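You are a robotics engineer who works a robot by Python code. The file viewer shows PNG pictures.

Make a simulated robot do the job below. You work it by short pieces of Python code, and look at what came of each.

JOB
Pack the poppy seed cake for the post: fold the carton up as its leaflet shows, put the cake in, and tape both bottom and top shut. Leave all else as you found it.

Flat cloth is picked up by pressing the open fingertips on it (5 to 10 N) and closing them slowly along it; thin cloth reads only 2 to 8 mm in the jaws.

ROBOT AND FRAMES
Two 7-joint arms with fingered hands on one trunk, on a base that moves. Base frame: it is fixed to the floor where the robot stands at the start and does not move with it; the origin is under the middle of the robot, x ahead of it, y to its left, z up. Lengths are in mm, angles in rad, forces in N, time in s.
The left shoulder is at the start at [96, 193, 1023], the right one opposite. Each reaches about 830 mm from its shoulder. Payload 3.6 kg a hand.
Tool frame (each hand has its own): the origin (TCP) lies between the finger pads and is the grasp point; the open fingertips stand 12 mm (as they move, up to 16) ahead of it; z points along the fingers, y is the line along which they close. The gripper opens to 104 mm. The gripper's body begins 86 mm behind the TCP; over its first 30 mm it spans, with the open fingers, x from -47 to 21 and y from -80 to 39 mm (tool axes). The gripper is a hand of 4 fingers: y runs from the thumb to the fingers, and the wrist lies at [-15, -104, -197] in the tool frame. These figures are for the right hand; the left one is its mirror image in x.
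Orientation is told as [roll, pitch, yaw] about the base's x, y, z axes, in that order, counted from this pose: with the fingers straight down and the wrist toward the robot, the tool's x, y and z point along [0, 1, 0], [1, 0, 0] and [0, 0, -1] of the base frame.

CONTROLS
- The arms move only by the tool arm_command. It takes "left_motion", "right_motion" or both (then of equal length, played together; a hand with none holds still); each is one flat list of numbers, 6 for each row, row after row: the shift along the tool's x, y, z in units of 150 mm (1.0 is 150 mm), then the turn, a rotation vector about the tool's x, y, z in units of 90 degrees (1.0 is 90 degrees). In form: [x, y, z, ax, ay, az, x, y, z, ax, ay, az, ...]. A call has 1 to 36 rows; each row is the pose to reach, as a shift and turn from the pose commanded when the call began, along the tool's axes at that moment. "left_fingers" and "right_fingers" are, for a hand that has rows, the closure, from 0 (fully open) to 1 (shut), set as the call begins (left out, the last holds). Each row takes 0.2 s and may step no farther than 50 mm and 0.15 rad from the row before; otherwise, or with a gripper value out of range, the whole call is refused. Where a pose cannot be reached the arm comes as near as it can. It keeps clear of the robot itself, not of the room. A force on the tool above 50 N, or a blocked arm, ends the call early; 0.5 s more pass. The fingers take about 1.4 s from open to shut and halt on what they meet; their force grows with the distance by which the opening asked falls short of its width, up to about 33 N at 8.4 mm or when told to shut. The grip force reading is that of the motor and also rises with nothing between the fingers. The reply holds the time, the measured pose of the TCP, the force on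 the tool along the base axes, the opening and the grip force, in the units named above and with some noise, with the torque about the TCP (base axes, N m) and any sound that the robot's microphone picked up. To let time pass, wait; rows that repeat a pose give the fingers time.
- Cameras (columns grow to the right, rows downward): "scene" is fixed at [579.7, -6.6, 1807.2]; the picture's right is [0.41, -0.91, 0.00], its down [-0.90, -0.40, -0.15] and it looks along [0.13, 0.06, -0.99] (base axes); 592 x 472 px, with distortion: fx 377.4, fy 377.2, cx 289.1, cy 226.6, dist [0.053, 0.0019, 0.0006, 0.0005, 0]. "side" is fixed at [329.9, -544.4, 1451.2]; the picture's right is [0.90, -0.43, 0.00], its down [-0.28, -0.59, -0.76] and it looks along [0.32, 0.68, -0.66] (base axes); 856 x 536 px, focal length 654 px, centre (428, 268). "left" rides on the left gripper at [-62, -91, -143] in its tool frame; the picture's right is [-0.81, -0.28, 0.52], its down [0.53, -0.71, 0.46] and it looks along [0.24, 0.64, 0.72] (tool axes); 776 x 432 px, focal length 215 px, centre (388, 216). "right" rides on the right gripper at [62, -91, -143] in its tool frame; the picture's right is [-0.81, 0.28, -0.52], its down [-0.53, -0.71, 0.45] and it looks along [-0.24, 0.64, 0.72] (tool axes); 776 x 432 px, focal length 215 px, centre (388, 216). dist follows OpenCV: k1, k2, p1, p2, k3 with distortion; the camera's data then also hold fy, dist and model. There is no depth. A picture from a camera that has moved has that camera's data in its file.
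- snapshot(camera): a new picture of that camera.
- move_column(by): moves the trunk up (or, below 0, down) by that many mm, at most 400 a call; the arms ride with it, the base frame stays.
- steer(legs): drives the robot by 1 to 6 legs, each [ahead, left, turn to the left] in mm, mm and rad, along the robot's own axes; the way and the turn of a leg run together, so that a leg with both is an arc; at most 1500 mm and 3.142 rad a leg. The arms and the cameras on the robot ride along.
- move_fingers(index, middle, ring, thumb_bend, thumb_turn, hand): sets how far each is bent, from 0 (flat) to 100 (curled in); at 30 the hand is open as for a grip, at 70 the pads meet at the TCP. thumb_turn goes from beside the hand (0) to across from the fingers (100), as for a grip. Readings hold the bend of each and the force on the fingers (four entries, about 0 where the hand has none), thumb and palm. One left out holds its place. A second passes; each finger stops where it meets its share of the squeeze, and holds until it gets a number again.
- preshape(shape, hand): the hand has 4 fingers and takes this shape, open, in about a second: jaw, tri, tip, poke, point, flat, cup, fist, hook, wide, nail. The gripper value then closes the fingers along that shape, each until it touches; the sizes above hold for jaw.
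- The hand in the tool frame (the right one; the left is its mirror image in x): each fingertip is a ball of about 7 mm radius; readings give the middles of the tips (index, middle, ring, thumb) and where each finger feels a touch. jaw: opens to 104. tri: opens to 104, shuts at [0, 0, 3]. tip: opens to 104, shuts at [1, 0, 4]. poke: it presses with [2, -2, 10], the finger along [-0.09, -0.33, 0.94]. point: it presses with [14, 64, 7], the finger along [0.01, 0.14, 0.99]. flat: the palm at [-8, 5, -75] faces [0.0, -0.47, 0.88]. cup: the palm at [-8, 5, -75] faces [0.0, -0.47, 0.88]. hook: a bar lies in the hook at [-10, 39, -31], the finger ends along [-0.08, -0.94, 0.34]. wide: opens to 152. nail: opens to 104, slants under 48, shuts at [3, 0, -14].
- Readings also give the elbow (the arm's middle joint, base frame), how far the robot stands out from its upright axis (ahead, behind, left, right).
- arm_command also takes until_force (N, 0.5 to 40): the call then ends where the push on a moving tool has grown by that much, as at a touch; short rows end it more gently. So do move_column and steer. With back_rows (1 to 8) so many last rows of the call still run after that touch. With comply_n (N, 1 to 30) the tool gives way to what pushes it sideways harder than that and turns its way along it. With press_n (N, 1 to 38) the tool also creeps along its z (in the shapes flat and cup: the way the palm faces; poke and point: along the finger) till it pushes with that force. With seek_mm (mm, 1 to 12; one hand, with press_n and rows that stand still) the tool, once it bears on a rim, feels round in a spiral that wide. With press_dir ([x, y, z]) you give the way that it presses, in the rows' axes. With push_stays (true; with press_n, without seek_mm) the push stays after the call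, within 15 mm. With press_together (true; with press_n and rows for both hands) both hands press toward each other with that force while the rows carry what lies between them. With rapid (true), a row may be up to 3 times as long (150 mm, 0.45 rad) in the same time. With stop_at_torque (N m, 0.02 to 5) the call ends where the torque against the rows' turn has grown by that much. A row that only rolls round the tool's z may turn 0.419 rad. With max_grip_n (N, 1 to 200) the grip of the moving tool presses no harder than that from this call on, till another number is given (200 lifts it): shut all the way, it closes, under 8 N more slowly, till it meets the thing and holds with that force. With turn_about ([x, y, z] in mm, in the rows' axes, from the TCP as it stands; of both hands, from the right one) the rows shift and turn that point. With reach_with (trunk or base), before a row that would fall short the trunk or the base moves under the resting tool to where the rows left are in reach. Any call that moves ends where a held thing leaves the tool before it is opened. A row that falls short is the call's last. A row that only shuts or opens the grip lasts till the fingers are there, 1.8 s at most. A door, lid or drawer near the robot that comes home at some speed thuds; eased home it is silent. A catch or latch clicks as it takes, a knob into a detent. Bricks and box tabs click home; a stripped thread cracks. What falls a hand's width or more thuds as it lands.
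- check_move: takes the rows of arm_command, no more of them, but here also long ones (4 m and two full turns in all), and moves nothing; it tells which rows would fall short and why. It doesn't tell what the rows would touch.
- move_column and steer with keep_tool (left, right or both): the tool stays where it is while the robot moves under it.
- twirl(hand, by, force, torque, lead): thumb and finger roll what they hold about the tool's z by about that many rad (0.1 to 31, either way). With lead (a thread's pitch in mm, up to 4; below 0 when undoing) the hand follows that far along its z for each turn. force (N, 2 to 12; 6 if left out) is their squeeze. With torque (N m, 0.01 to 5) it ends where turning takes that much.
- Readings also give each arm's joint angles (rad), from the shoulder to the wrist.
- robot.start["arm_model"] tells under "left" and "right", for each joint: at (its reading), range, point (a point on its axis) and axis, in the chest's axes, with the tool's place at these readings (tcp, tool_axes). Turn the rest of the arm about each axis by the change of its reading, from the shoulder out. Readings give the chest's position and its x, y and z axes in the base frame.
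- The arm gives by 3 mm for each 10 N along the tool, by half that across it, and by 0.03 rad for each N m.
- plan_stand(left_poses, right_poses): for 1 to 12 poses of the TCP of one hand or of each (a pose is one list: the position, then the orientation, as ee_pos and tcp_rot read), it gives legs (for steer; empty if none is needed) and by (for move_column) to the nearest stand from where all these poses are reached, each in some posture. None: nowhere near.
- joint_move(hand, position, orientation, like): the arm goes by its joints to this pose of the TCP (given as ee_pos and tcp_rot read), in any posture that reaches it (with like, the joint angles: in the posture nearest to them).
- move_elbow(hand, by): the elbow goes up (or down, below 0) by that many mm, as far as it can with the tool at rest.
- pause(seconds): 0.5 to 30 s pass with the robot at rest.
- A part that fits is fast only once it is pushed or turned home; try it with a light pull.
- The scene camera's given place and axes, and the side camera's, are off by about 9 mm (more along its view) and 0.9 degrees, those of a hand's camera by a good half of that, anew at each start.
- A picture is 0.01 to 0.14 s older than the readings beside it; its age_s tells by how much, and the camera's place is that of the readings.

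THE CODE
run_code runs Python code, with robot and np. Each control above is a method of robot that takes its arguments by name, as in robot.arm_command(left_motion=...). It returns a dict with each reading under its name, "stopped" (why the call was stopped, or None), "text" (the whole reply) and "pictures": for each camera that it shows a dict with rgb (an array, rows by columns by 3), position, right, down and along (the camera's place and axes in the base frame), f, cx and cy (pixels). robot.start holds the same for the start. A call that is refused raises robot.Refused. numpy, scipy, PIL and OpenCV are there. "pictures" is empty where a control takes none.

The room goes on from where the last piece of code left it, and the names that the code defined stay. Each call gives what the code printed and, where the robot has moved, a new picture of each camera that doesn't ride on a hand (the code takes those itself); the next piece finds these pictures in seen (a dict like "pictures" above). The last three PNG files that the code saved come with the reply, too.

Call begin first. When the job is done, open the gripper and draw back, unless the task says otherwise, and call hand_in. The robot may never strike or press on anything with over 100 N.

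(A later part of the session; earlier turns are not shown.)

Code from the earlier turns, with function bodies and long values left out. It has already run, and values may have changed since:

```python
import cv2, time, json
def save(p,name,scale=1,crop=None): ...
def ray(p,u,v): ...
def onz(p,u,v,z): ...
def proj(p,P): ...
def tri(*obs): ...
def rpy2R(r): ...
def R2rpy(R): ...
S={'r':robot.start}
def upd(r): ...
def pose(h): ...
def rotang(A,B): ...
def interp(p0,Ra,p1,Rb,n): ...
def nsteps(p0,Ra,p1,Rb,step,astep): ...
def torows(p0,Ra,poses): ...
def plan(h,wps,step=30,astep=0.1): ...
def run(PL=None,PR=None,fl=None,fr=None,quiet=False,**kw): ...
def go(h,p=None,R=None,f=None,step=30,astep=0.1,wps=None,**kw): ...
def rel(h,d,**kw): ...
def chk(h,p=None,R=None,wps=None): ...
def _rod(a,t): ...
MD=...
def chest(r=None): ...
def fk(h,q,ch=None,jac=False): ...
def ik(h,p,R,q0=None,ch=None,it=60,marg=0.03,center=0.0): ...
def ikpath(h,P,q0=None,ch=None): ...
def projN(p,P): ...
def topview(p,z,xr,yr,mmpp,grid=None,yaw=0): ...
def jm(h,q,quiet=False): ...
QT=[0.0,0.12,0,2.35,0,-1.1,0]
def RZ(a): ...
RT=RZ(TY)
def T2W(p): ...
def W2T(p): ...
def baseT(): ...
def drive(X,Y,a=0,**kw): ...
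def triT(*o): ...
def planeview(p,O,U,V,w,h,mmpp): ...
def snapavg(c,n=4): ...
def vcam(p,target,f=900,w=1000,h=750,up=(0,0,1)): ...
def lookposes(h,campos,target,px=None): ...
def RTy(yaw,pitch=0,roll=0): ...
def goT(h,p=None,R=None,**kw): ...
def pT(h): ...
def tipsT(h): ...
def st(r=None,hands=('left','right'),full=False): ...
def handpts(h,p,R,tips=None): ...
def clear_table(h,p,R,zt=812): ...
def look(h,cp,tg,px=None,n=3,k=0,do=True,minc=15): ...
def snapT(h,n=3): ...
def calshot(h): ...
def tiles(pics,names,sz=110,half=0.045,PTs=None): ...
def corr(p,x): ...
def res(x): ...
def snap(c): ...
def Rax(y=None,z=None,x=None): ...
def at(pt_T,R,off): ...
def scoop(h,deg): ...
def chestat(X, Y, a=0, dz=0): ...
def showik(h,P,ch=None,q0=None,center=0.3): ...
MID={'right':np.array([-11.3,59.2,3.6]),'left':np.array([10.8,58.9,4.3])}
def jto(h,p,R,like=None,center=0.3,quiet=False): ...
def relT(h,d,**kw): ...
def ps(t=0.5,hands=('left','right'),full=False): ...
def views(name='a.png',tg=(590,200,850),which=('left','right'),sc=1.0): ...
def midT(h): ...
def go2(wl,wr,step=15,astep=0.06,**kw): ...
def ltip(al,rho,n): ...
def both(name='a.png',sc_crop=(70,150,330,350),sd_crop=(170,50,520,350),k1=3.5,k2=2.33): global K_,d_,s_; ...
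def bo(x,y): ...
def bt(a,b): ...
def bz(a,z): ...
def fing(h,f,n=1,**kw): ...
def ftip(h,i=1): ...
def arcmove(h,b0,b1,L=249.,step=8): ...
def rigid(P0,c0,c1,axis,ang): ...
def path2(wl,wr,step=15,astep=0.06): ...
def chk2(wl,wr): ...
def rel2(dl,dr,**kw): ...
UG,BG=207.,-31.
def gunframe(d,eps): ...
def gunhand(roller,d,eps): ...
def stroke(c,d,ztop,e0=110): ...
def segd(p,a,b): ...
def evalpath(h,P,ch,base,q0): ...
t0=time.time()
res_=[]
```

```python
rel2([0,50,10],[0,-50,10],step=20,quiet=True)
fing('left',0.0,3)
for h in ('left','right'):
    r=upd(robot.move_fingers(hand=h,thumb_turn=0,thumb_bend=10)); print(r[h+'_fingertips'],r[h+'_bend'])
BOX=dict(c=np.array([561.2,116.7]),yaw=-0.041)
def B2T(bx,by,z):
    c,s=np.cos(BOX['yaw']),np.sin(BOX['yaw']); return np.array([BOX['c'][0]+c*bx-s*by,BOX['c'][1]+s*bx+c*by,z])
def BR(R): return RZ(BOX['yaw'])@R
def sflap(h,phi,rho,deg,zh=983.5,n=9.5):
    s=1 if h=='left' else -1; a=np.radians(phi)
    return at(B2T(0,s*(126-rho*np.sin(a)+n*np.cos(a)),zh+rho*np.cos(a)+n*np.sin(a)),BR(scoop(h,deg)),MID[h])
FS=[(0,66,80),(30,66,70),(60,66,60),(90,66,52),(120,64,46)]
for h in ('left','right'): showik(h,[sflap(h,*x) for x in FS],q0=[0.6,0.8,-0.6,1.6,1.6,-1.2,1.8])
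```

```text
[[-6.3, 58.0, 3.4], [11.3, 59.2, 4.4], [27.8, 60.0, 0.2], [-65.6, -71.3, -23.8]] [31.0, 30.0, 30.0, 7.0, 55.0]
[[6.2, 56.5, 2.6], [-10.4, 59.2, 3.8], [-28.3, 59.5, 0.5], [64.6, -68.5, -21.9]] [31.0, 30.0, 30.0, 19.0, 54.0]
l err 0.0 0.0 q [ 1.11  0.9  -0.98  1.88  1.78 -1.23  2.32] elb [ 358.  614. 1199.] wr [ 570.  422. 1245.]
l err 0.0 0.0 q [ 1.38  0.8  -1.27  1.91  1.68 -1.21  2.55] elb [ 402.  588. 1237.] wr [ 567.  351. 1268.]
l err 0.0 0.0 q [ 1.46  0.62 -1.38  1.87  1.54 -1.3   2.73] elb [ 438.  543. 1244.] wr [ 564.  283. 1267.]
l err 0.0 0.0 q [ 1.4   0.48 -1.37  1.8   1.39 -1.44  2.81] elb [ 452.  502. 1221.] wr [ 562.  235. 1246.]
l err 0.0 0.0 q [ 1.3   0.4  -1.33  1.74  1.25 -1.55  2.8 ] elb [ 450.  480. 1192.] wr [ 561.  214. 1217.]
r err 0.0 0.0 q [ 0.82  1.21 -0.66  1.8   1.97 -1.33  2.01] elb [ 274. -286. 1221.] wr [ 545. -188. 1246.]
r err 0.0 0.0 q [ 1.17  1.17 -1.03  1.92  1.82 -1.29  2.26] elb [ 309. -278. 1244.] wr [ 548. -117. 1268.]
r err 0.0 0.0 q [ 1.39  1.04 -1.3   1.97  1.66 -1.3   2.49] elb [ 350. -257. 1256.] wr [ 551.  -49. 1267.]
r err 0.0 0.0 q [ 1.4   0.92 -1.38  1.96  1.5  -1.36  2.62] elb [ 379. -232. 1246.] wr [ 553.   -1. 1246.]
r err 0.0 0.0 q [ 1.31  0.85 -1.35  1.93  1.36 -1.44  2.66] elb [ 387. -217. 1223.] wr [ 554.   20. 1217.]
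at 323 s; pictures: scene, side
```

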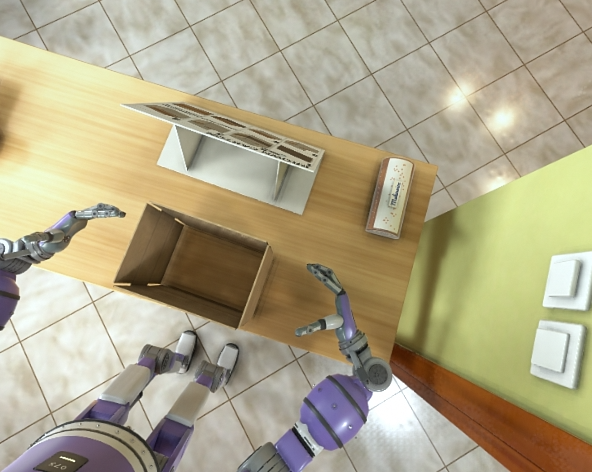

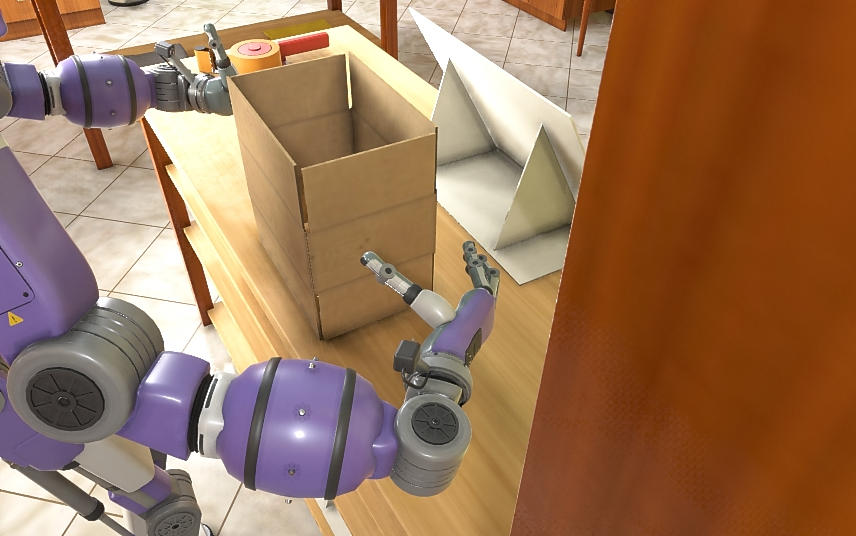

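```python
for h in ('left','right'):
    robot.move_fingers(hand=h,thumb_turn=97,thumb_bend=70)
r=upd(robot.pause(seconds=2))
for h in ('left','right'): print(r[h+'_fingertips'],r[h+'_bend'])
wl=[sflap('left',0,66,80,n=45)]; wr=[sflap('right',0,66,80,n=45)]
P1,P2=path2(wl,wr,25,0.1)
def boxclear(h,P,half=(88,128),ztop=1071):
    m=1e9
    for p,R in P:
        for a,r_ in handpts(h,p,R):
            t=W2T(a); v=RZ(-BOX['yaw'])@np.array([t[0]-BOX['c'][0],t[1]-BOX['c'][1],0]); dd=np.array([abs(v[0])-half[0],abs(v[1])-half[1],t[2]-ztop])
            m=min(m,(np.linalg.norm(np.maximum(dd,0)) if dd.max()>0 else dd.max())-r_)
    return m
print(boxclear('left',P1),boxclear('right',P2),chk2(wl,wr))
```

```text
[[-6.3, 58.0, 3.4], [11.3, 59.2, 4.4], [27.8, 60.0, 0.2], [-62.3, -9.7, -11.8]] [31.0, 30.0, 30.0, 33.0, 36.0]
[[6.2, 56.5, 2.6], [-10.4, 59.2, 3.8], [-28.3, 59.5, 0.5], [64.5, -8.1, -15.4]] [31.0, 30.0, 30.0, 75.0, 31.0]
34.95361367799882 34.80303844939755 every row is in reach
left
at 327 s; pictures: scene, side
```

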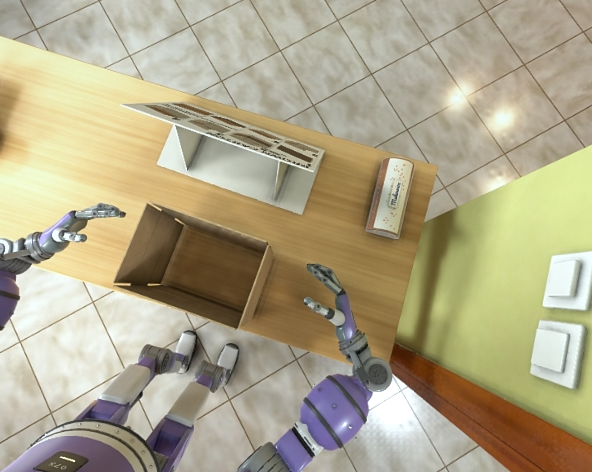

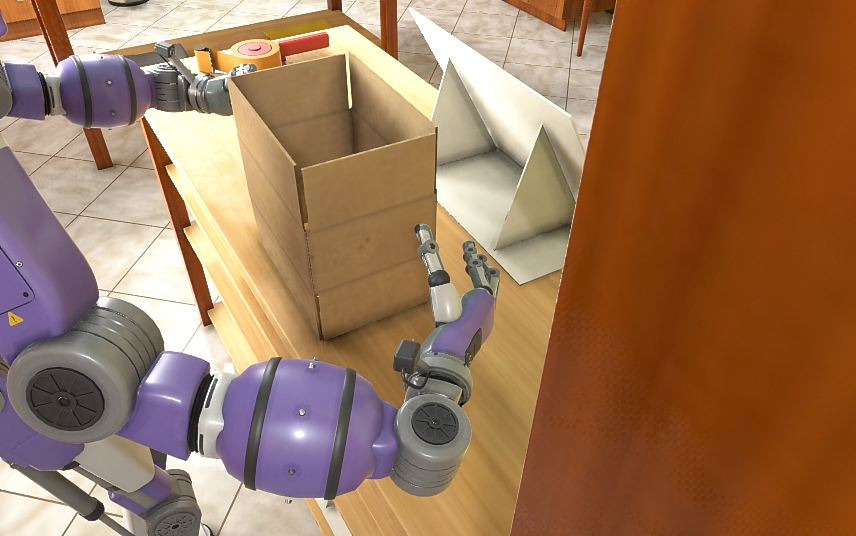

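```python
for h in ('left','right'):
    r=upd(robot.preshape(shape='jaw',hand=h)); print(r[h+'_fingertips'],r[h+'_bend'])
r=upd(robot.pause(seconds=1))
for h in ('left','right'): print(r[h+'_fingertips'],r[h+'_bend'])
for h in ('left','right'):
    r=upd(robot.move_fingers(hand=h,thumb_bend=70)); print(r[h+'_fingertips'],r[h+'_bend'],r[h+'_gripper_force'])
r=upd(robot.pause(seconds=1))
for h in ('left','right'): print(r[h+'_fingertips'],r[h+'_bend'],r[h+'_gripper_force'])
```

```text
[[-6.3, 58.0, 3.4], [11.3, 59.2, 4.4], [27.8, 60.0, 0.2], [-0.7, -58.6, 2.4]] [31.0, 30.0, 30.0, 20.0, 97.0]
[[6.2, 56.5, 2.6], [-10.4, 59.2, 3.8], [-28.3, 59.5, 0.5], [1.3, -58.8, 1.9]] [31.0, 30.0, 30.0, 34.0, 99.0]
[[-6.3, 58.0, 3.4], [11.3, 59.2, 4.4], [27.8, 60.0, 0.2], [0.3, -60.5, 0.9]] [31.0, 30.0, 30.0, 34.0, 98.0]
[[6.2, 56.5, 2.6], [-10.4, 59.2, 3.8], [-28.3, 59.5, 0.5], [0.1, -59.9, 0.9]] [31.0, 30.0, 30.0, 35.0, 97.0]
[[-6.3, 58.0, 3.4], [11.3, 59.2, 4.4], [27.8, 60.0, 0.2], [-6.0, -8.8, 4.1]] [31.0, 30.0, 30.0, 75.0, 98.0] 0.0
[[6.2, 56.5, 2.6], [-10.4, 59.2, 3.8], [-28.3, 59.5, 0.5], [5.0, -9.5, 3.3]] [31.0, 30.0, 30.0, 70.0, 98.0] 0.0
[[-6.3, 58.0, 3.4], [11.3, 59.2, 4.4], [27.8, 60.0, 0.2], [-5.9, -8.4, 2.7]] [31.0, 30.0, 30.0, 73.0, 98.0] 0.1
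[[6.2, 56.5, 2.6], [-10.4, 59.2, 3.8], [-28.3, 59.5, 0.5], [6.2, -9.7, 3.6]] [31.0, 30.0, 30.0, 72.0, 98.0] 0.1
at 333 s; pictures: scene, side
```

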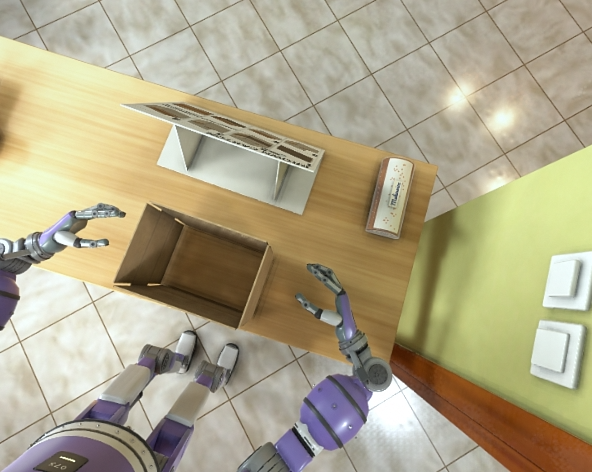

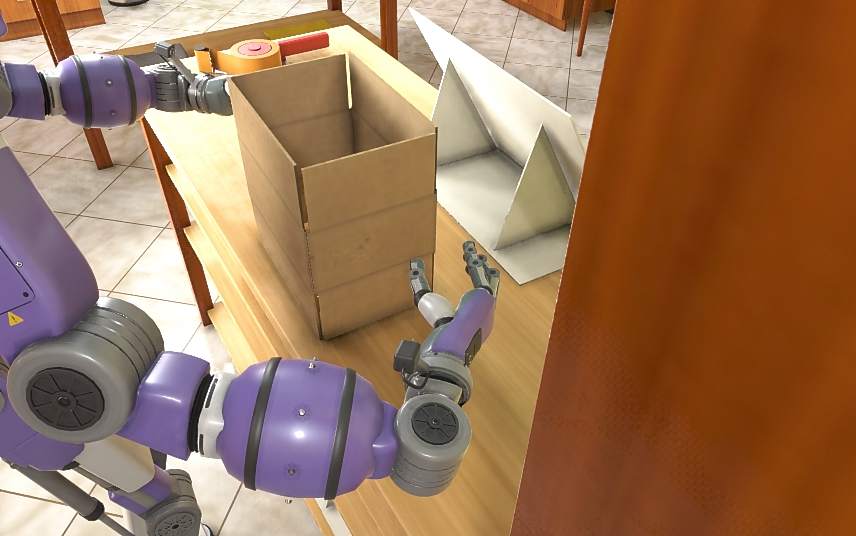

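```python
go2(wl,wr,step=25,astep=0.1,quiet=True)
go2([sflap('left',0,66,80,n=14)],[sflap('right',0,66,80,n=14)],step=10,quiet=True); st(full=True)
def fdeg(phi): return np.interp(phi,[0,30,60,90,120],[80,70,60,52,46])
def fold(p0,p1,**kw):
    ph=np.linspace(p0,p1,int(abs(p1-p0)/6)+2)[1:]
    return go2([sflap('left',x,66,fdeg(x),**kw) for x in ph],[sflap('right',x,66,fdeg(x),**kw) for x in ph],step=10,quiet=True)
fold(0,25); ps()
fold(25,60); ps()
both(sd_crop=(170,20,520,320))
```

```text
t 338.0  baseT [169.54 191.15   0.  ] trunk [-530.0, 6.0]
  L pT [ 577.9  248.6 1107.7] rpyT [-0.01   1.392  1.518] F [-0.1 -0.5  0.2] M [-0.03 -0.03 -0.03] gap 51.3 g 0.0 ff [0.1, 0.1, 0.1, 0.0, 0.1, 0.0]
     q [0.972, 0.838, -0.78, 1.881, 1.696, -1.347, 2.337] elbowT [ 350.  602. 1174.] tips [[-6.3, 58.0, 3.4], [11.3, 59.2, 4.4], [27.8, 60.0, 0.2], [-5.9, -8.4, 2.7]] [31.0, 30.0, 30.0, 73.0, 98.0]
  R pT [ 567.2  -15.2 1107.7] rpyT [-0.     1.393 -1.613] F [0.3 0.2 0.6] M [ 0.02 -0.   -0.01] gap 51.2 g 0.1 ff [0.1, 0.1, 0.1, 0.0, 0.0, 0.0]
     q [0.555, 0.876, -0.108, 1.799, 1.688, -1.707, 2.107] elbowT [ 281. -240. 1132.] tips [[6.2, 56.5, 2.6], [-10.4, 59.2, 3.8], [-28.3, 59.5, 0.5], [6.2, -9.7, 3.6]] [31.0, 30.0, 30.0, 72.0, 98.0]
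t 340.2  baseT [169.54 191.15   0.  ] trunk [-530.0, 6.0]
  L pT [ 574.5  211.4 1103.5] rpyT [-0.016  1.242  1.517] F [0.4 4.4 2. ] M [ 0.26 -0.02 -0.02] gap 51.2 g 2.4 ff [0.0, 4.6, 0.1, 0.1, 0.0, 0.0]
  R pT [ 569.1   22.7 1105.9] rpyT [ 0.012  1.243 -1.602] F [-0.1 -4.   1.7] M [-0.3   0.01  0.07] gap 51.2 g 1.9 ff [0.0, 4.4, 0.0, 0.0, 0.0, 0.1]
   left_touch : [None, [9.5, 64.7, 11.1], None, None]
   right_touch : [None, [-9.4, 64.0, 10.4], None, None]
t 342.4  baseT [169.54 191.15   0.  ] trunk [-530.0, 6.0]
  L pT [ 573.5  163.1 1081.2] rpyT [0.009 1.047 1.534] F [0.5 2.5 1.9] M [0.22 0.   0.  ] gap 51.2 g 1.6 ff [0.0, 3.0, 0.1, 0.1, 0.1, 0.1]
  R pT [ 570.9   69.2 1079. ] rpyT [ 0.005  1.046 -1.604] F [ 0.2 -2.7  2. ] M [-0.21  0.02  0.01] gap 51.2 g 1.9 ff [0.0, 3.2, 0.1, 0.1, 0.1, 0.1]
   left_touch : [None, [7.8, 62.2, 10.9], None, None]
   right_touch : [None, [-9.1, 62.5, 11.5], None, None]
at 342 s; pictures: scene, side, a.png
```

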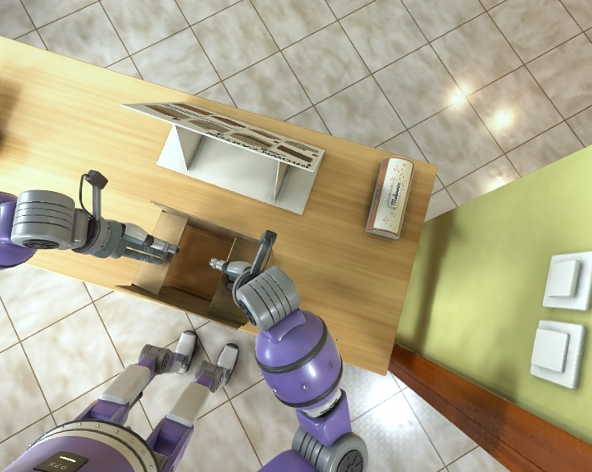

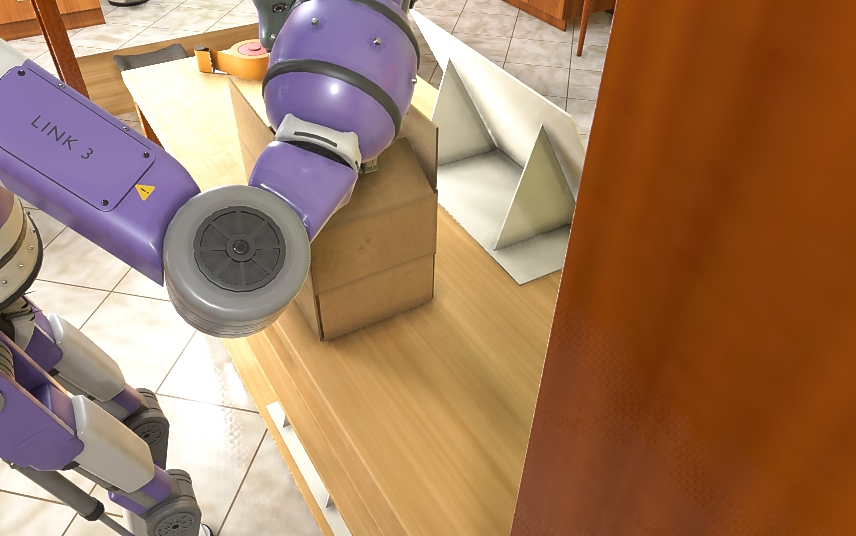

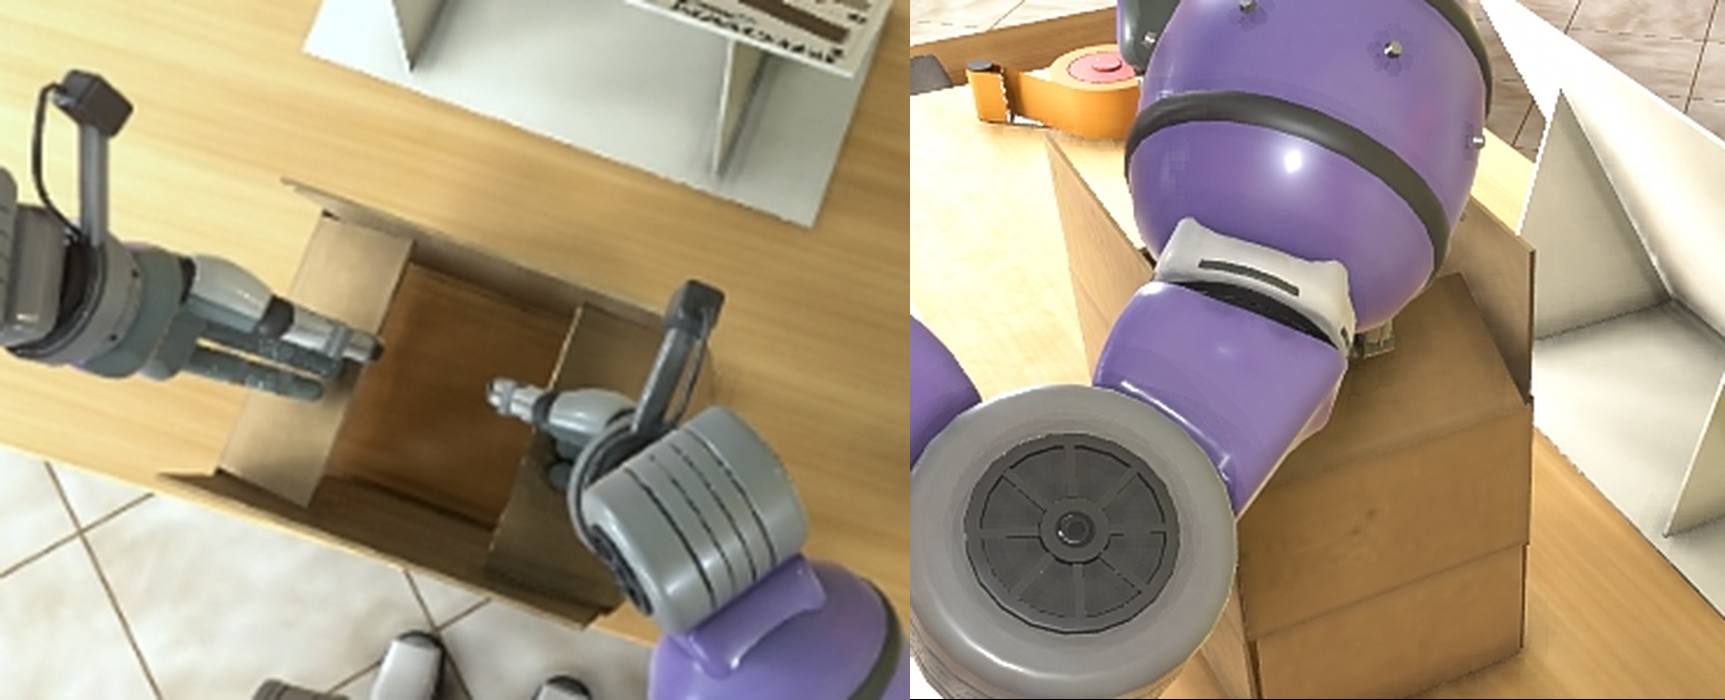

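```python
fold(60,90); ps()
fold(90,112); ps()
for x in (100,90,80):
    go2([sflap('left',x,66,fdeg(x))],[sflap('right',x,66,fdeg(x))],step=5,quiet=True); r=upd(robot.pause(seconds=0.5)); print(x,r['left_finger forces'],r['right_finger forces'],tipsT('left')[1].round(),tipsT('right')[1].round())
rel2([0,30,70],[0,-30,70],step=15,quiet=True)
rel2([0,90,0],[0,-90,0],step=20,quiet=True); ps(1)
both(sd_crop=(170,20,520,320))
```

```text
t 344.5  baseT [169.54 191.15   0.  ] trunk [-530.0, 6.0]
  L pT [ 572.7  141.3 1041.8] rpyT [0.    0.917 1.531] F [0.4 0.5 2.3] M [ 0.11 -0.01  0.01] gap 51.0 g 1.7 ff [1.2, 1.4, 0.0, 0.0, 0.0, 0.1]
  R pT [ 571.2   91.3 1042.1] rpyT [ 0.001  0.913 -1.614] F [-0.1 -1.4  2.4] M [-0.12  0.03  0.02] gap 51.0 g 1.0 ff [0.7, 2.0, 0.0, 0.0, 0.1, 0.1]
   left_touch : [[-10.2, 63.9, 6.6], [8.7, 62.1, 10.1], None, None]
   right_touch : [[10.3, 64.5, 7.2], [-8.9, 60.6, 11.5], None, None]
t 346.3  baseT [169.56 191.25   0.  ] trunk [-530.0, 6.0]
  L pT [ 572.2  140.9 1013.2] rpyT [0.004 0.826 1.534] F [ 0.6 -0.1  3.1] M [0.19 0.05 0.02] gap 51.1 g 1.3 ff [0.0, 3.2, 0.0, 0.0, 0.0, 0.0]
  R pT [ 571.7   93.1 1015.2] rpyT [-0.011  0.831 -1.62 ] F [ 0.1 -0.1  4.1] M [-0.2   0.05 -0.01] gap 48.6 g 2.4 ff [0.0, 3.5, 0.0, 0.0, 0.0, 0.0]
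   left_touch : [None, [11.2, 71.0, -8.7], None, None]
   right_touch : [None, [-11.4, 71.8, -8.6], None, None]
100 [0.2, 1.4, 0.2, 0.0, 0.0, 0.1] [0.0, 1.4, 0.7, 0.1, 0.0, 0.0] [564. 176. 981.] [559.  58. 982.]
90 [0.0, 1.1, 0.1, 0.1, 0.0, 0.0] [0.0, 1.0, 0.0, 0.0, 0.0, 0.1] [561. 175. 994.] [559.  59. 992.]
80 [0.0, 0.2, 0.0, 0.1, 0.0, 0.0] [0.0, 0.2, 0.0, 0.1, 0.0, 0.0] [ 565.  180. 1005.] [ 559.   55. 1006.]
t 355.3  baseT [169.54 191.15   0.  ] trunk [-530.0, 6.0]
  L pT [ 576.   270.1 1124.3] rpyT [0.002 0.959 1.535] F [-0.  0. -0.] M [-0.01 -0.03  0.  ] gap 50.5 g 0.0 ff [0.0, 0.1, 0.1, 0.0, 0.1, 0.0]
  R pT [ 570.1  -35.5 1123.9] rpyT [-0.005  0.95  -1.617] F [-0.   0.1  0. ] M [ 0.03 -0.01  0.01] gap 50.6 g 0.0 ff [0.1, 0.1, 0.0, 0.0, 0.0, 0.0]
at 355 s; pictures: scene, side, a.png
```

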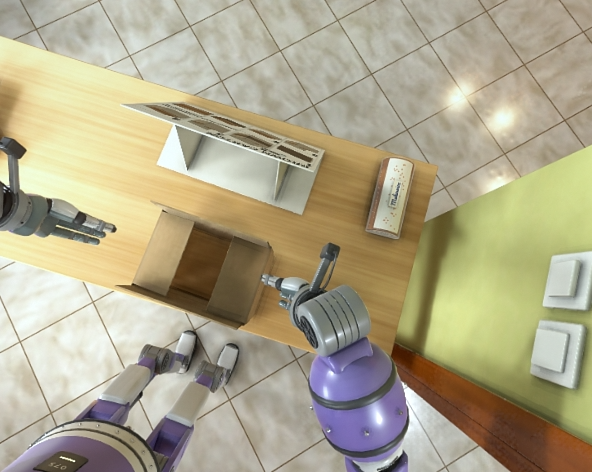

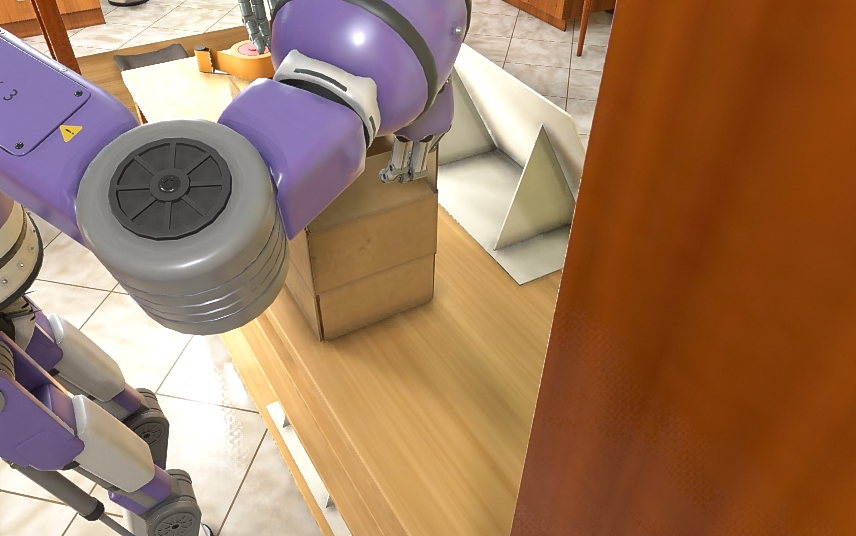

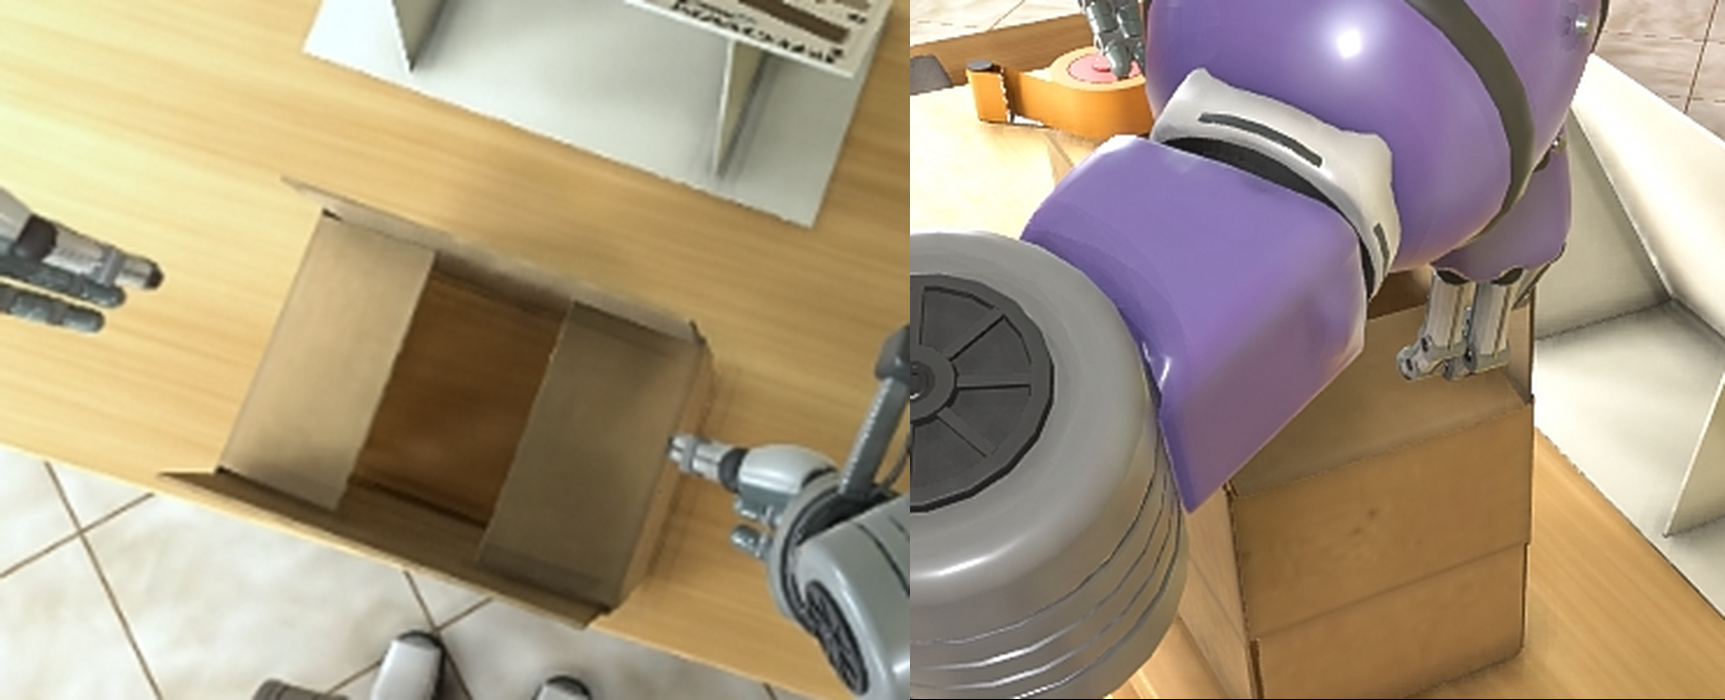

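```python
def sf2(x,dz=0,deg=None):
    out=[]
    for h in ('left','right'):
        p,R=sflap(h,x,66,deg or fdeg(x)); out.append((p+np.array([0,0,dz]),R))
    return out
a=sf2(80,40); b=sf2(80); c=sf2(95); d=sf2(112); e=sf2(112,-15,45)
go2([a[0],b[0]],[a[1],b[1]],step=20,quiet=True)
go2([c[0],d[0],e[0]],[c[1],d[1],e[1]],step=6,quiet=True); ps(1)
for h in ('left','right'):
    p,R=pose(h); print([W2T(p+R@np.array(t)).round(1) for t in S['r'][h+'_touch'] if t is not None])
go2([d[0],c[0],b[0],a[0]],[d[1],c[1],b[1],a[1]],step=12,quiet=True)
rel2([0,110,30],[0,-110,30],step=20,quiet=True)
views('b.png')
```

```text
t 361.1  baseT [169.54 191.15   0.  ] trunk [-530.0, 6.0]
  L pT [572.7 140.3 999.3] rpyT [-0.007  0.774  1.519] F [-0.8 -0.7  3.8] M [0.2  0.06 0.06] gap 50.6 g 2.2 ff [0.0, 3.4, 0.1, 0.0, 0.1, 0.1]
  R pT [574.3  94.4 999.2] rpyT [ 0.002  0.78  -1.615] F [0.1 0.4 3.4] M [-0.16 -0.    0.  ] gap 50.9 g 1.1 ff [0.0, 3.1, 0.0, 0.0, 0.1, 0.0]
   left_touch : [None, [12.1, 71.3, -10.5], None, None]
   right_touch : [None, [-11.4, 71.5, -9.8], None, None]
[array([563.5, 199.1, 956.9])]
[array([560.3,  37.2, 955.9])]
at 365 s; pictures: scene, side, b.png
```

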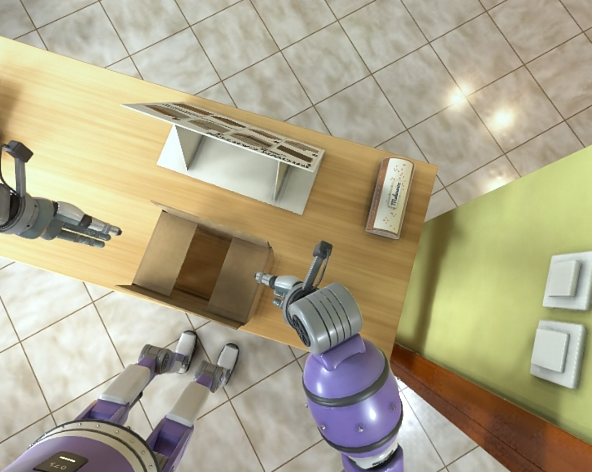

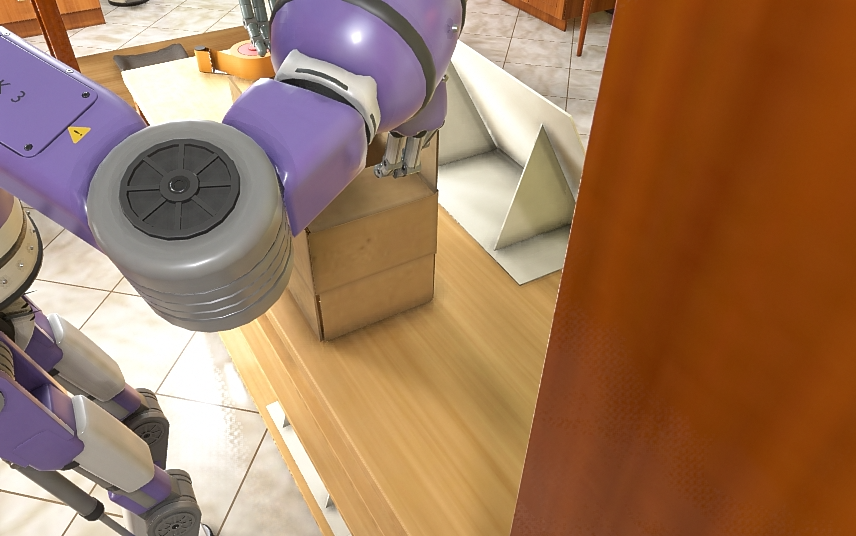

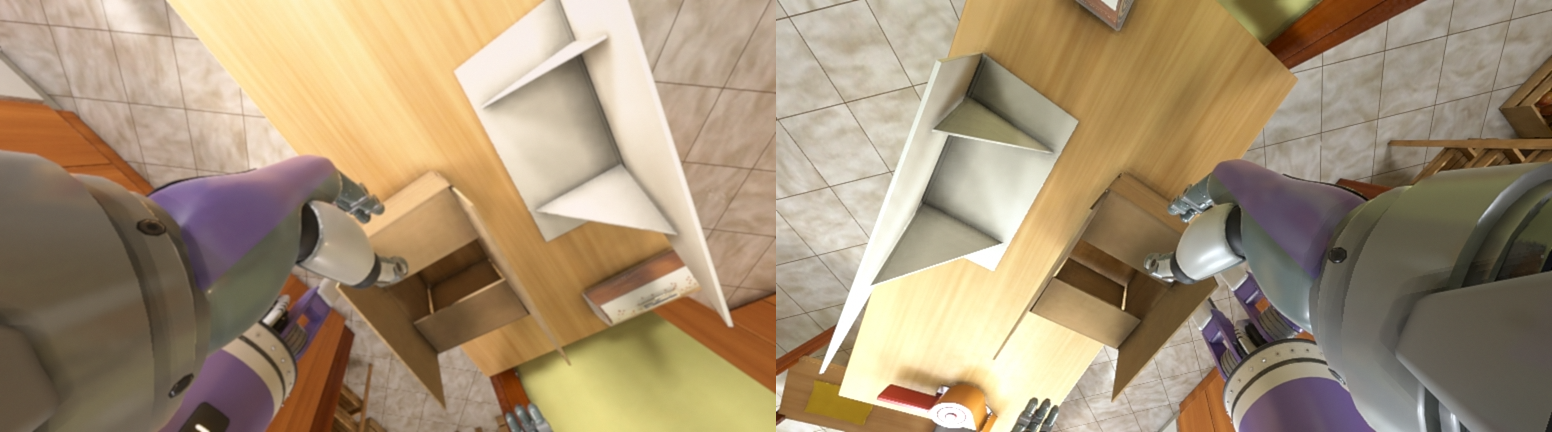

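```python
for h in ('left','right'): upd(robot.preshape(shape='jaw',hand=h))
QP=[-0.45,0.25,0,1.9,0,-0.6,0]
p,R,pts=fk('right',QP); print(W2T(p)-np.r_[baseT()[:2],0],R2rpy(RT.T@R),W2T(pts[3]),W2T(pts[5]))
def dragpose(c,yaw,z=1050):
    return (T2W([c[0]-86*np.cos(yaw),c[1]-86*np.sin(yaw),z]),RTy(yaw))
DP=[dragpose(BOX['c'],-0.041),dragpose((585,200),-0.3),dragpose((597,330),-0.8),dragpose((595,450),-1.3),dragpose((590,550),-np.pi/2)]
for b in ((60,330),(110,330),(110,250)):
    print(b); showik('left',DP,chestat(*b),q0=[1.2,0.6,-0.8,1.9,1.0,-1.8,1.0])
```

```text
[ 243.493 -260.695  742.878] [-0.206 -0.04   0.153] [  29.406  -77.916 1041.113] [298.206 -61.185 934.748]
(60, 330)
l err 0.0 0.0 q [ 1.59 -0.21 -1.64  1.42  0.81 -1.54  1.63] elb [ 364.  428. 1268.] wr [ 372.  139. 1247.]
l err 0.0 0.0 q [ 1.56  0.21 -1.59  1.76  0.78 -1.37  1.33] elb [ 375.  558. 1258.] wr [ 407.  271. 1247.]
l err 0.0 0.0 q [ 1.4   0.74 -1.35  1.82  1.17 -1.01  0.29] elb [ 307.  712. 1237.] wr [ 475.  477. 1247.]
l err 0.0 0.0 q [ 1.29  0.81 -1.06  1.33  1.75 -1.27 -0.92] elb [ 286.  732. 1226.] wr [ 558.  638. 1247.]
l err 0.0 0.0 q [ 1.43  0.69 -1.07  0.71  1.84 -1.62 -1.59] elb [ 318.  702. 1249.] wr [ 605.  740. 1247.]
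(110, 330)
l err 0.0 0.0 q [ 1.65 -0.23 -1.71  1.58  0.87 -1.6   1.81] elb [ 414.  423. 1284.] wr [ 372.  139. 1247.]
l err 0.0 0.0 q [ 1.61  0.21 -1.67  1.93  0.78 -1.44  1.51] elb [ 427.  558. 1272.] wr [ 407.  271. 1247.]
l err 0.0 0.0 q [ 1.41  0.83 -1.4   2.04  1.09 -1.02  0.46] elb [ 340.  733. 1242.] wr [ 475.  477. 1247.]
l err 0.0 0.0 q [ 1.25  0.97 -1.1   1.6   1.77 -1.18 -0.82] elb [ 299.  766. 1232.] wr [ 558.  638. 1247.]
l err 0.0 0.0 q [ 1.32  0.92 -1.07  1.14  1.92 -1.53 -1.42] elb [ 316.  755. 1240.] wr [ 605.  740. 1247.]
(110, 250)
l err 0.0 0.0 q [ 1.71  0.01 -1.76  1.89  0.88 -1.59  1.89] elb [ 430.  418. 1300.] wr [ 372.  139. 1247.]
l err 0.0 0.0 q [ 1.57  0.48 -1.63  2.13  0.75 -1.41  1.43] elb [ 405.  560. 1263.] wr [ 407.  271. 1247.]
l err 0.0 0.0 q [ 1.37  1.05 -1.35  2.04  1.25 -0.94  0.21] elb [ 289.  699. 1252.] wr [ 475.  477. 1247.]
l err 0.0 0.0 q [ 1.21  1.06 -1.02  1.46  1.87 -1.28 -1.04] elb [ 277.  703. 1237.] wr [ 558.  638. 1247.]
l err 0.0 0.0 q [ 1.39  0.91 -1.1   0.81  1.92 -1.67 -1.68] elb [ 324.  672. 1252.] wr [ 605.  740. 1247.]
at 367 s; pictures: scene, side
```

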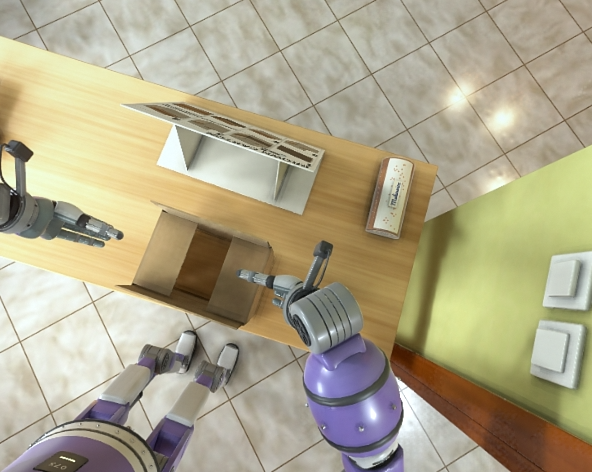

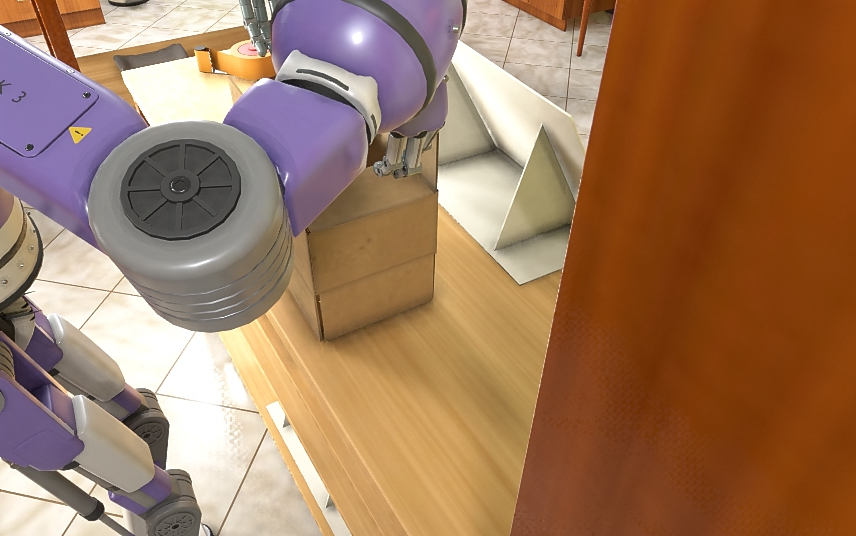

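```python
rel2([0,0,30],[-40,-60,20],step=20,quiet=True)
drive(-60,191,0)
QP=[-0.55,0.25,0,1.75,0,-0.5,0]
jm('right',QT,True); jm('right',QP)
drive(90,290,0)
st(hands=['left'],full=True)
p,R=DP[0]
wps=[(T2W([480,300,1150]),RTy(0.6,0)),(p+[0,0,70],R)]
print(chk('left',wps=wps), boxclear('left',plan('left',wps)))
```

```text
drive None [-55.774 189.776  -0.001]
t 375.4  baseT [-56.07 189.81  -0.  ] trunk [-530.0, 6.0]
  R pT [100.  -83.2 683.5] rpyT [-0.193  0.105  0.143] F [-0.5  1.3 -0.6] M [-0.02 -0.01 -0.01] gap 97.6 g 0.1 ff [0.0, 0.1, 0.0, 0.1, 0.1, 0.0]
     q [-0.548, 0.236, 0.01, 1.749, 0.01, -0.501, -0.028] elbowT [-222.  -72. 1054.] tips [[6.0, 57.3, 3.4], [-10.6, 59.1, 3.8], [-28.3, 58.9, -0.3], [-0.5, -60.0, 0.4]] [31.0, 30.0, 30.0, 34.0, 97.0]
drive None [ 86.177 289.375   0.002]
t 377.4  baseT [ 86.18 289.38   0.  ] trunk [-530.0, 6.0]
  L pT [ 494.8  359.3 1152.6] rpyT [0.008 0.962 1.536] F [-0.2  0.3 -0.1] M [0.   0.01 0.02] gap 101.8 g 0.0 ff [0.0, 0.0, 0.0, 0.0, 0.0, 0.0]
     q [1.328, 0.731, -0.92, 1.918, 1.583, -1.749, 2.637] elbowT [ 333.  676. 1231.] tips [[-5.8, 57.7, 3.2], [11.3, 59.2, 4.2], [28.1, 60.9, 0.2], [-0.5, -59.7, 1.8]] [31.0, 30.0, 30.0, 30.0, 97.0]
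every row is in reach
left fingertips at the last pose, as now bent (base frame): [[516.0, 171.0, 1117.0], [516.0, 188.0, 1116.0], [516.0, 205.0, 1120.0], [398.0, 169.0, 1118.0]] 36.7999999999995
at 377 s; pictures: scene, side
```

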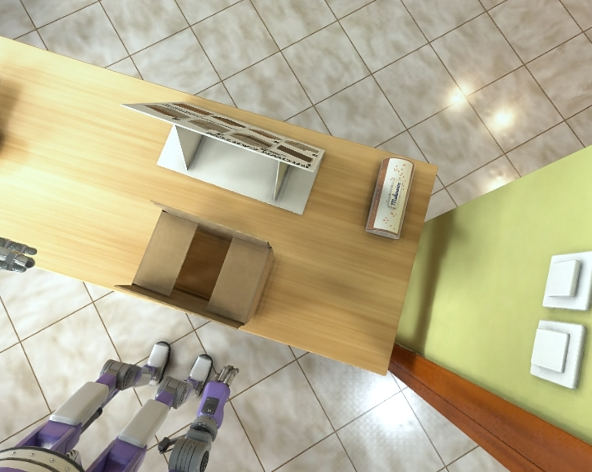

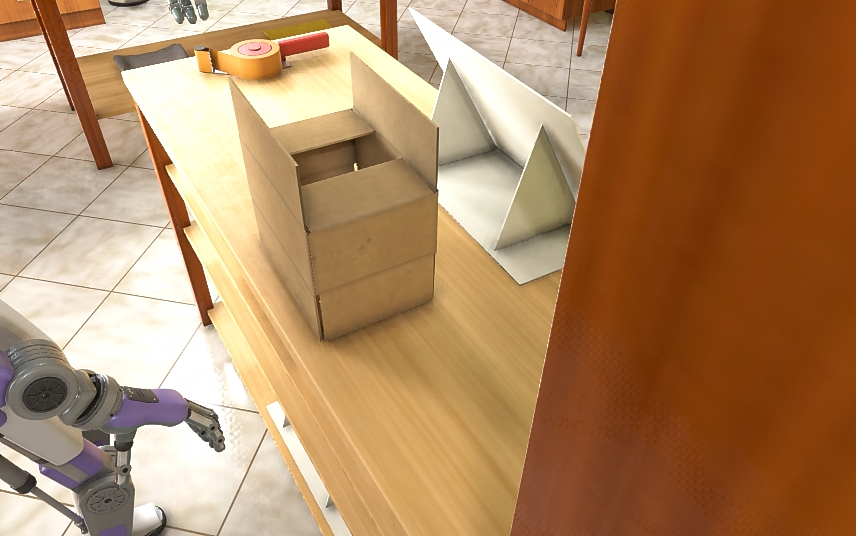

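```python
both(sd_crop=(170,20,520,320))
print(bt((158,474),(1047,132)),bt((587,627),(1205,340)),bt((283,178),(1331,77)),bt((692,322),(1533,249)))
go('left',wps=wps,step=25,f=0.5); st(hands=['left'],full=True)
```

```text
(array([ 481.5,  241.6, 1072.8]), [1.2, 1.2]) (array([ 470.2,   -4.1, 1073.3]), [1.7, 1.7]) (array([ 655.1,  235.3, 1070.9]), [0.8, 0.8]) (array([ 643.2,   -9.1, 1074.1]), [0.9, 0.9])
t 385.3  baseT [ 86.4  289.55   0.  ] trunk [-530.0, 6.0]
  L pT [ 474.1  119.3 1120.9] rpyT [ 0.003  0.002 -0.044] F [-0.3 -0.8  0.4] M [-0.   -0.01  0.04] gap 51.7 g 0.0 ff [0.0, 0.0, 0.0, 0.0, 0.0, 0.1]
t 385.3  baseT [ 86.4  289.55   0.  ] trunk [-530.0, 6.0]
  L pT [ 474.1  119.3 1120.9] rpyT [ 0.003  0.002 -0.044] F [-0.3 -0.8  0.4] M [-0.   -0.01  0.04] gap 51.7 g 0.0 ff [0.0, 0.0, 0.0, 0.0, 0.0, 0.1]
     q [1.827, -0.096, -1.63, 1.693, 1.037, -1.609, 1.751] elbowT [ 399.  427. 1342.] tips [[-6.4, 33.5, 3.7], [10.9, 33.5, 4.7], [26.8, 33.7, 0.8], [-0.1, -33.8, 4.0]] [50.0, 50.0, 50.0, 50.0, 100.0]
at 385 s; pictures: scene, side, a.png
```

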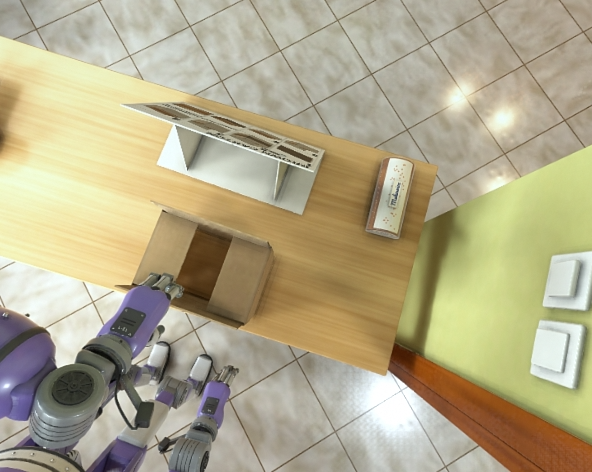

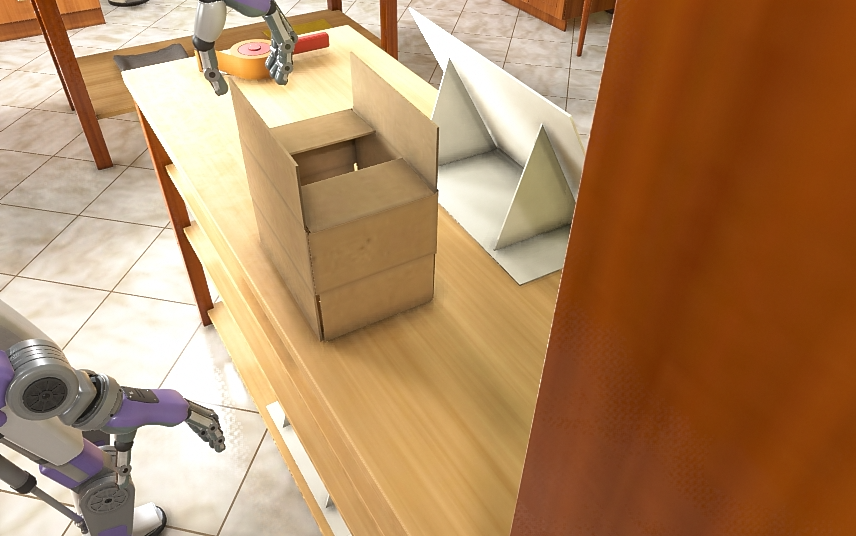

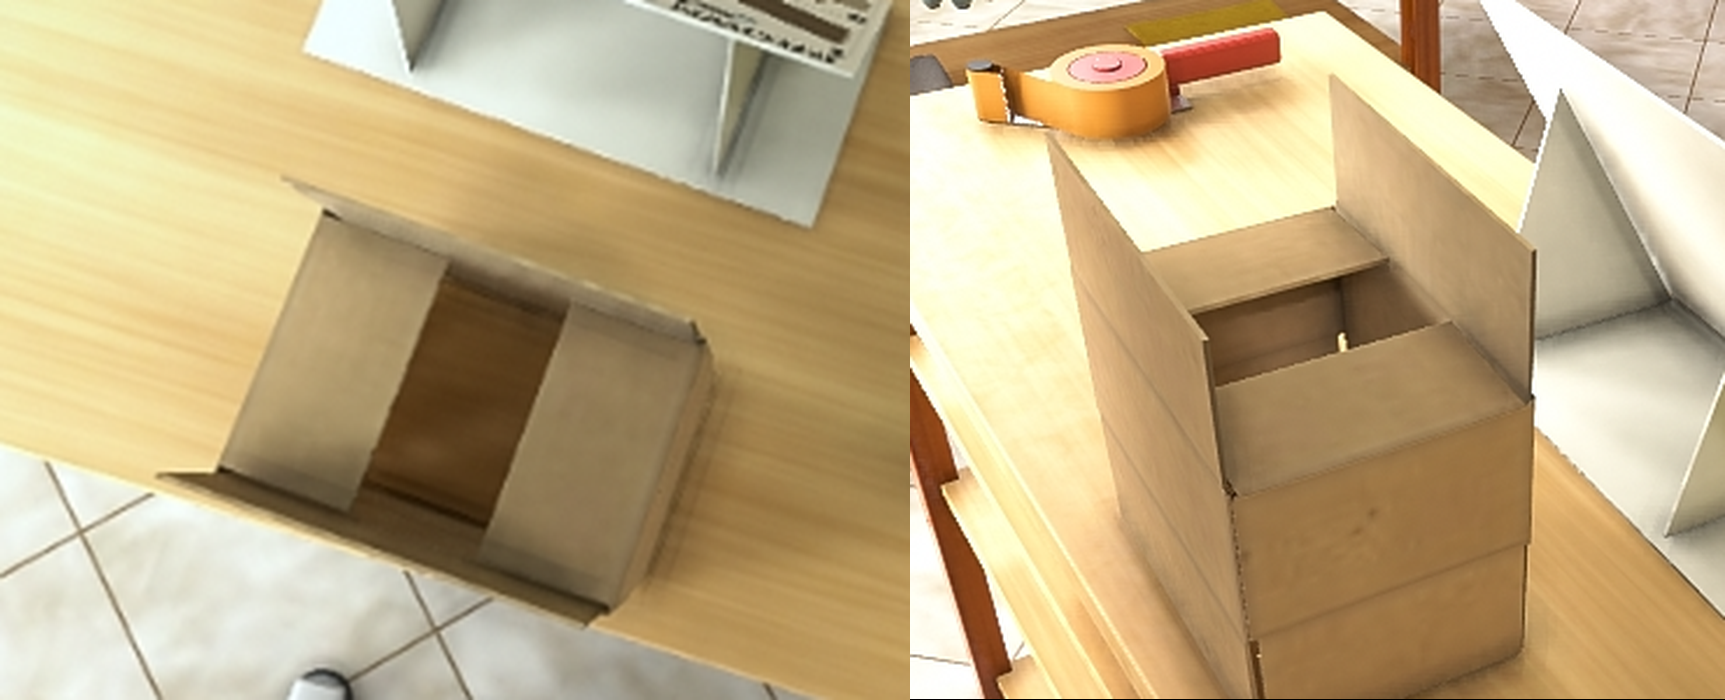

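```python
goT('left',[476,118,1048],RTy(-0.046),step=15,quiet=True)
r=fing('left',0.9,4); r=fing('left',1.0,3,max_grip_n=15); st(r,['left'],True)
DP=[dragpose((585,200),-0.3,1049),dragpose((597,330),-0.8,1049),dragpose((595,450),-1.3,1049),dragpose((590,550),-np.pi/2,1049)]
go('left',wps=DP[:1],step=10,astep=0.04); ps(hands=['left'])
```

```text
t 391.9  baseT [ 86.4  289.55   0.  ] trunk [-530.0, 6.0]
  L pT [ 475.6  118.8 1048.6] rpyT [ 0.    0.   -0.04] F [ 0.2 -0.2  0.3] M [-0.   -0.01 -0.02] gap 0.1 g 15.4 ff [8.4, 3.1, 1.9, 0.0, 13.6, 0.0]
     q [1.56, -0.093, -1.627, 1.667, 0.771, -1.641, 1.707] elbowT [ 400.  427. 1259.] tips [[-6.9, 6.1, 4.7], [9.9, 6.5, 2.7], [26.7, 5.4, -0.1], [-1.4, -6.8, 2.9]] [70.0, 70.0, 71.0, 70.0, 100.0]
   left_touch : [[-7.2, 2.4, 4.2], [9.8, 1.4, 2.6], [26.9, -0.2, 0.5], [0.1, -2.4, 3.2]]
t 394.9  baseT [ 86.41 289.65   0.  ] trunk [-530.0, 6.0]
  L pT [ 503.7  224.1 1046.9] rpyT [-0.004 -0.008 -0.304] F [-0.5  1.   0.8] M [ 0.01 -0.   -0.03] gap 0.1 g 14.8 ff [8.1, 3.2, 1.8, 0.1, 13.8, 0.0]
   left_touch : [[-6.2, 1.8, 4.8], [9.5, 0.7, 4.1], [26.6, -0.2, 0.2], [-0.1, -1.6, 2.1]]
t 395.4  baseT [ 86.4  289.55   0.  ] trunk [-530.0, 6.0]
  L pT [ 503.6  224.4 1046.9] rpyT [-0.003 -0.008 -0.304] F [-0.3 -0.2 -0.3] M [-0.   -0.01 -0.01] gap 0.1 g 15.1 ff [8.2, 3.3, 1.9, 0.1, 13.5, 0.0]
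   left_touch : [[-5.1, 2.5, 4.0], [10.7, 0.7, 4.1], [26.7, 0.5, -1.2], [0.1, -1.9, 1.9]]
at 395 s; pictures: scene, side
```

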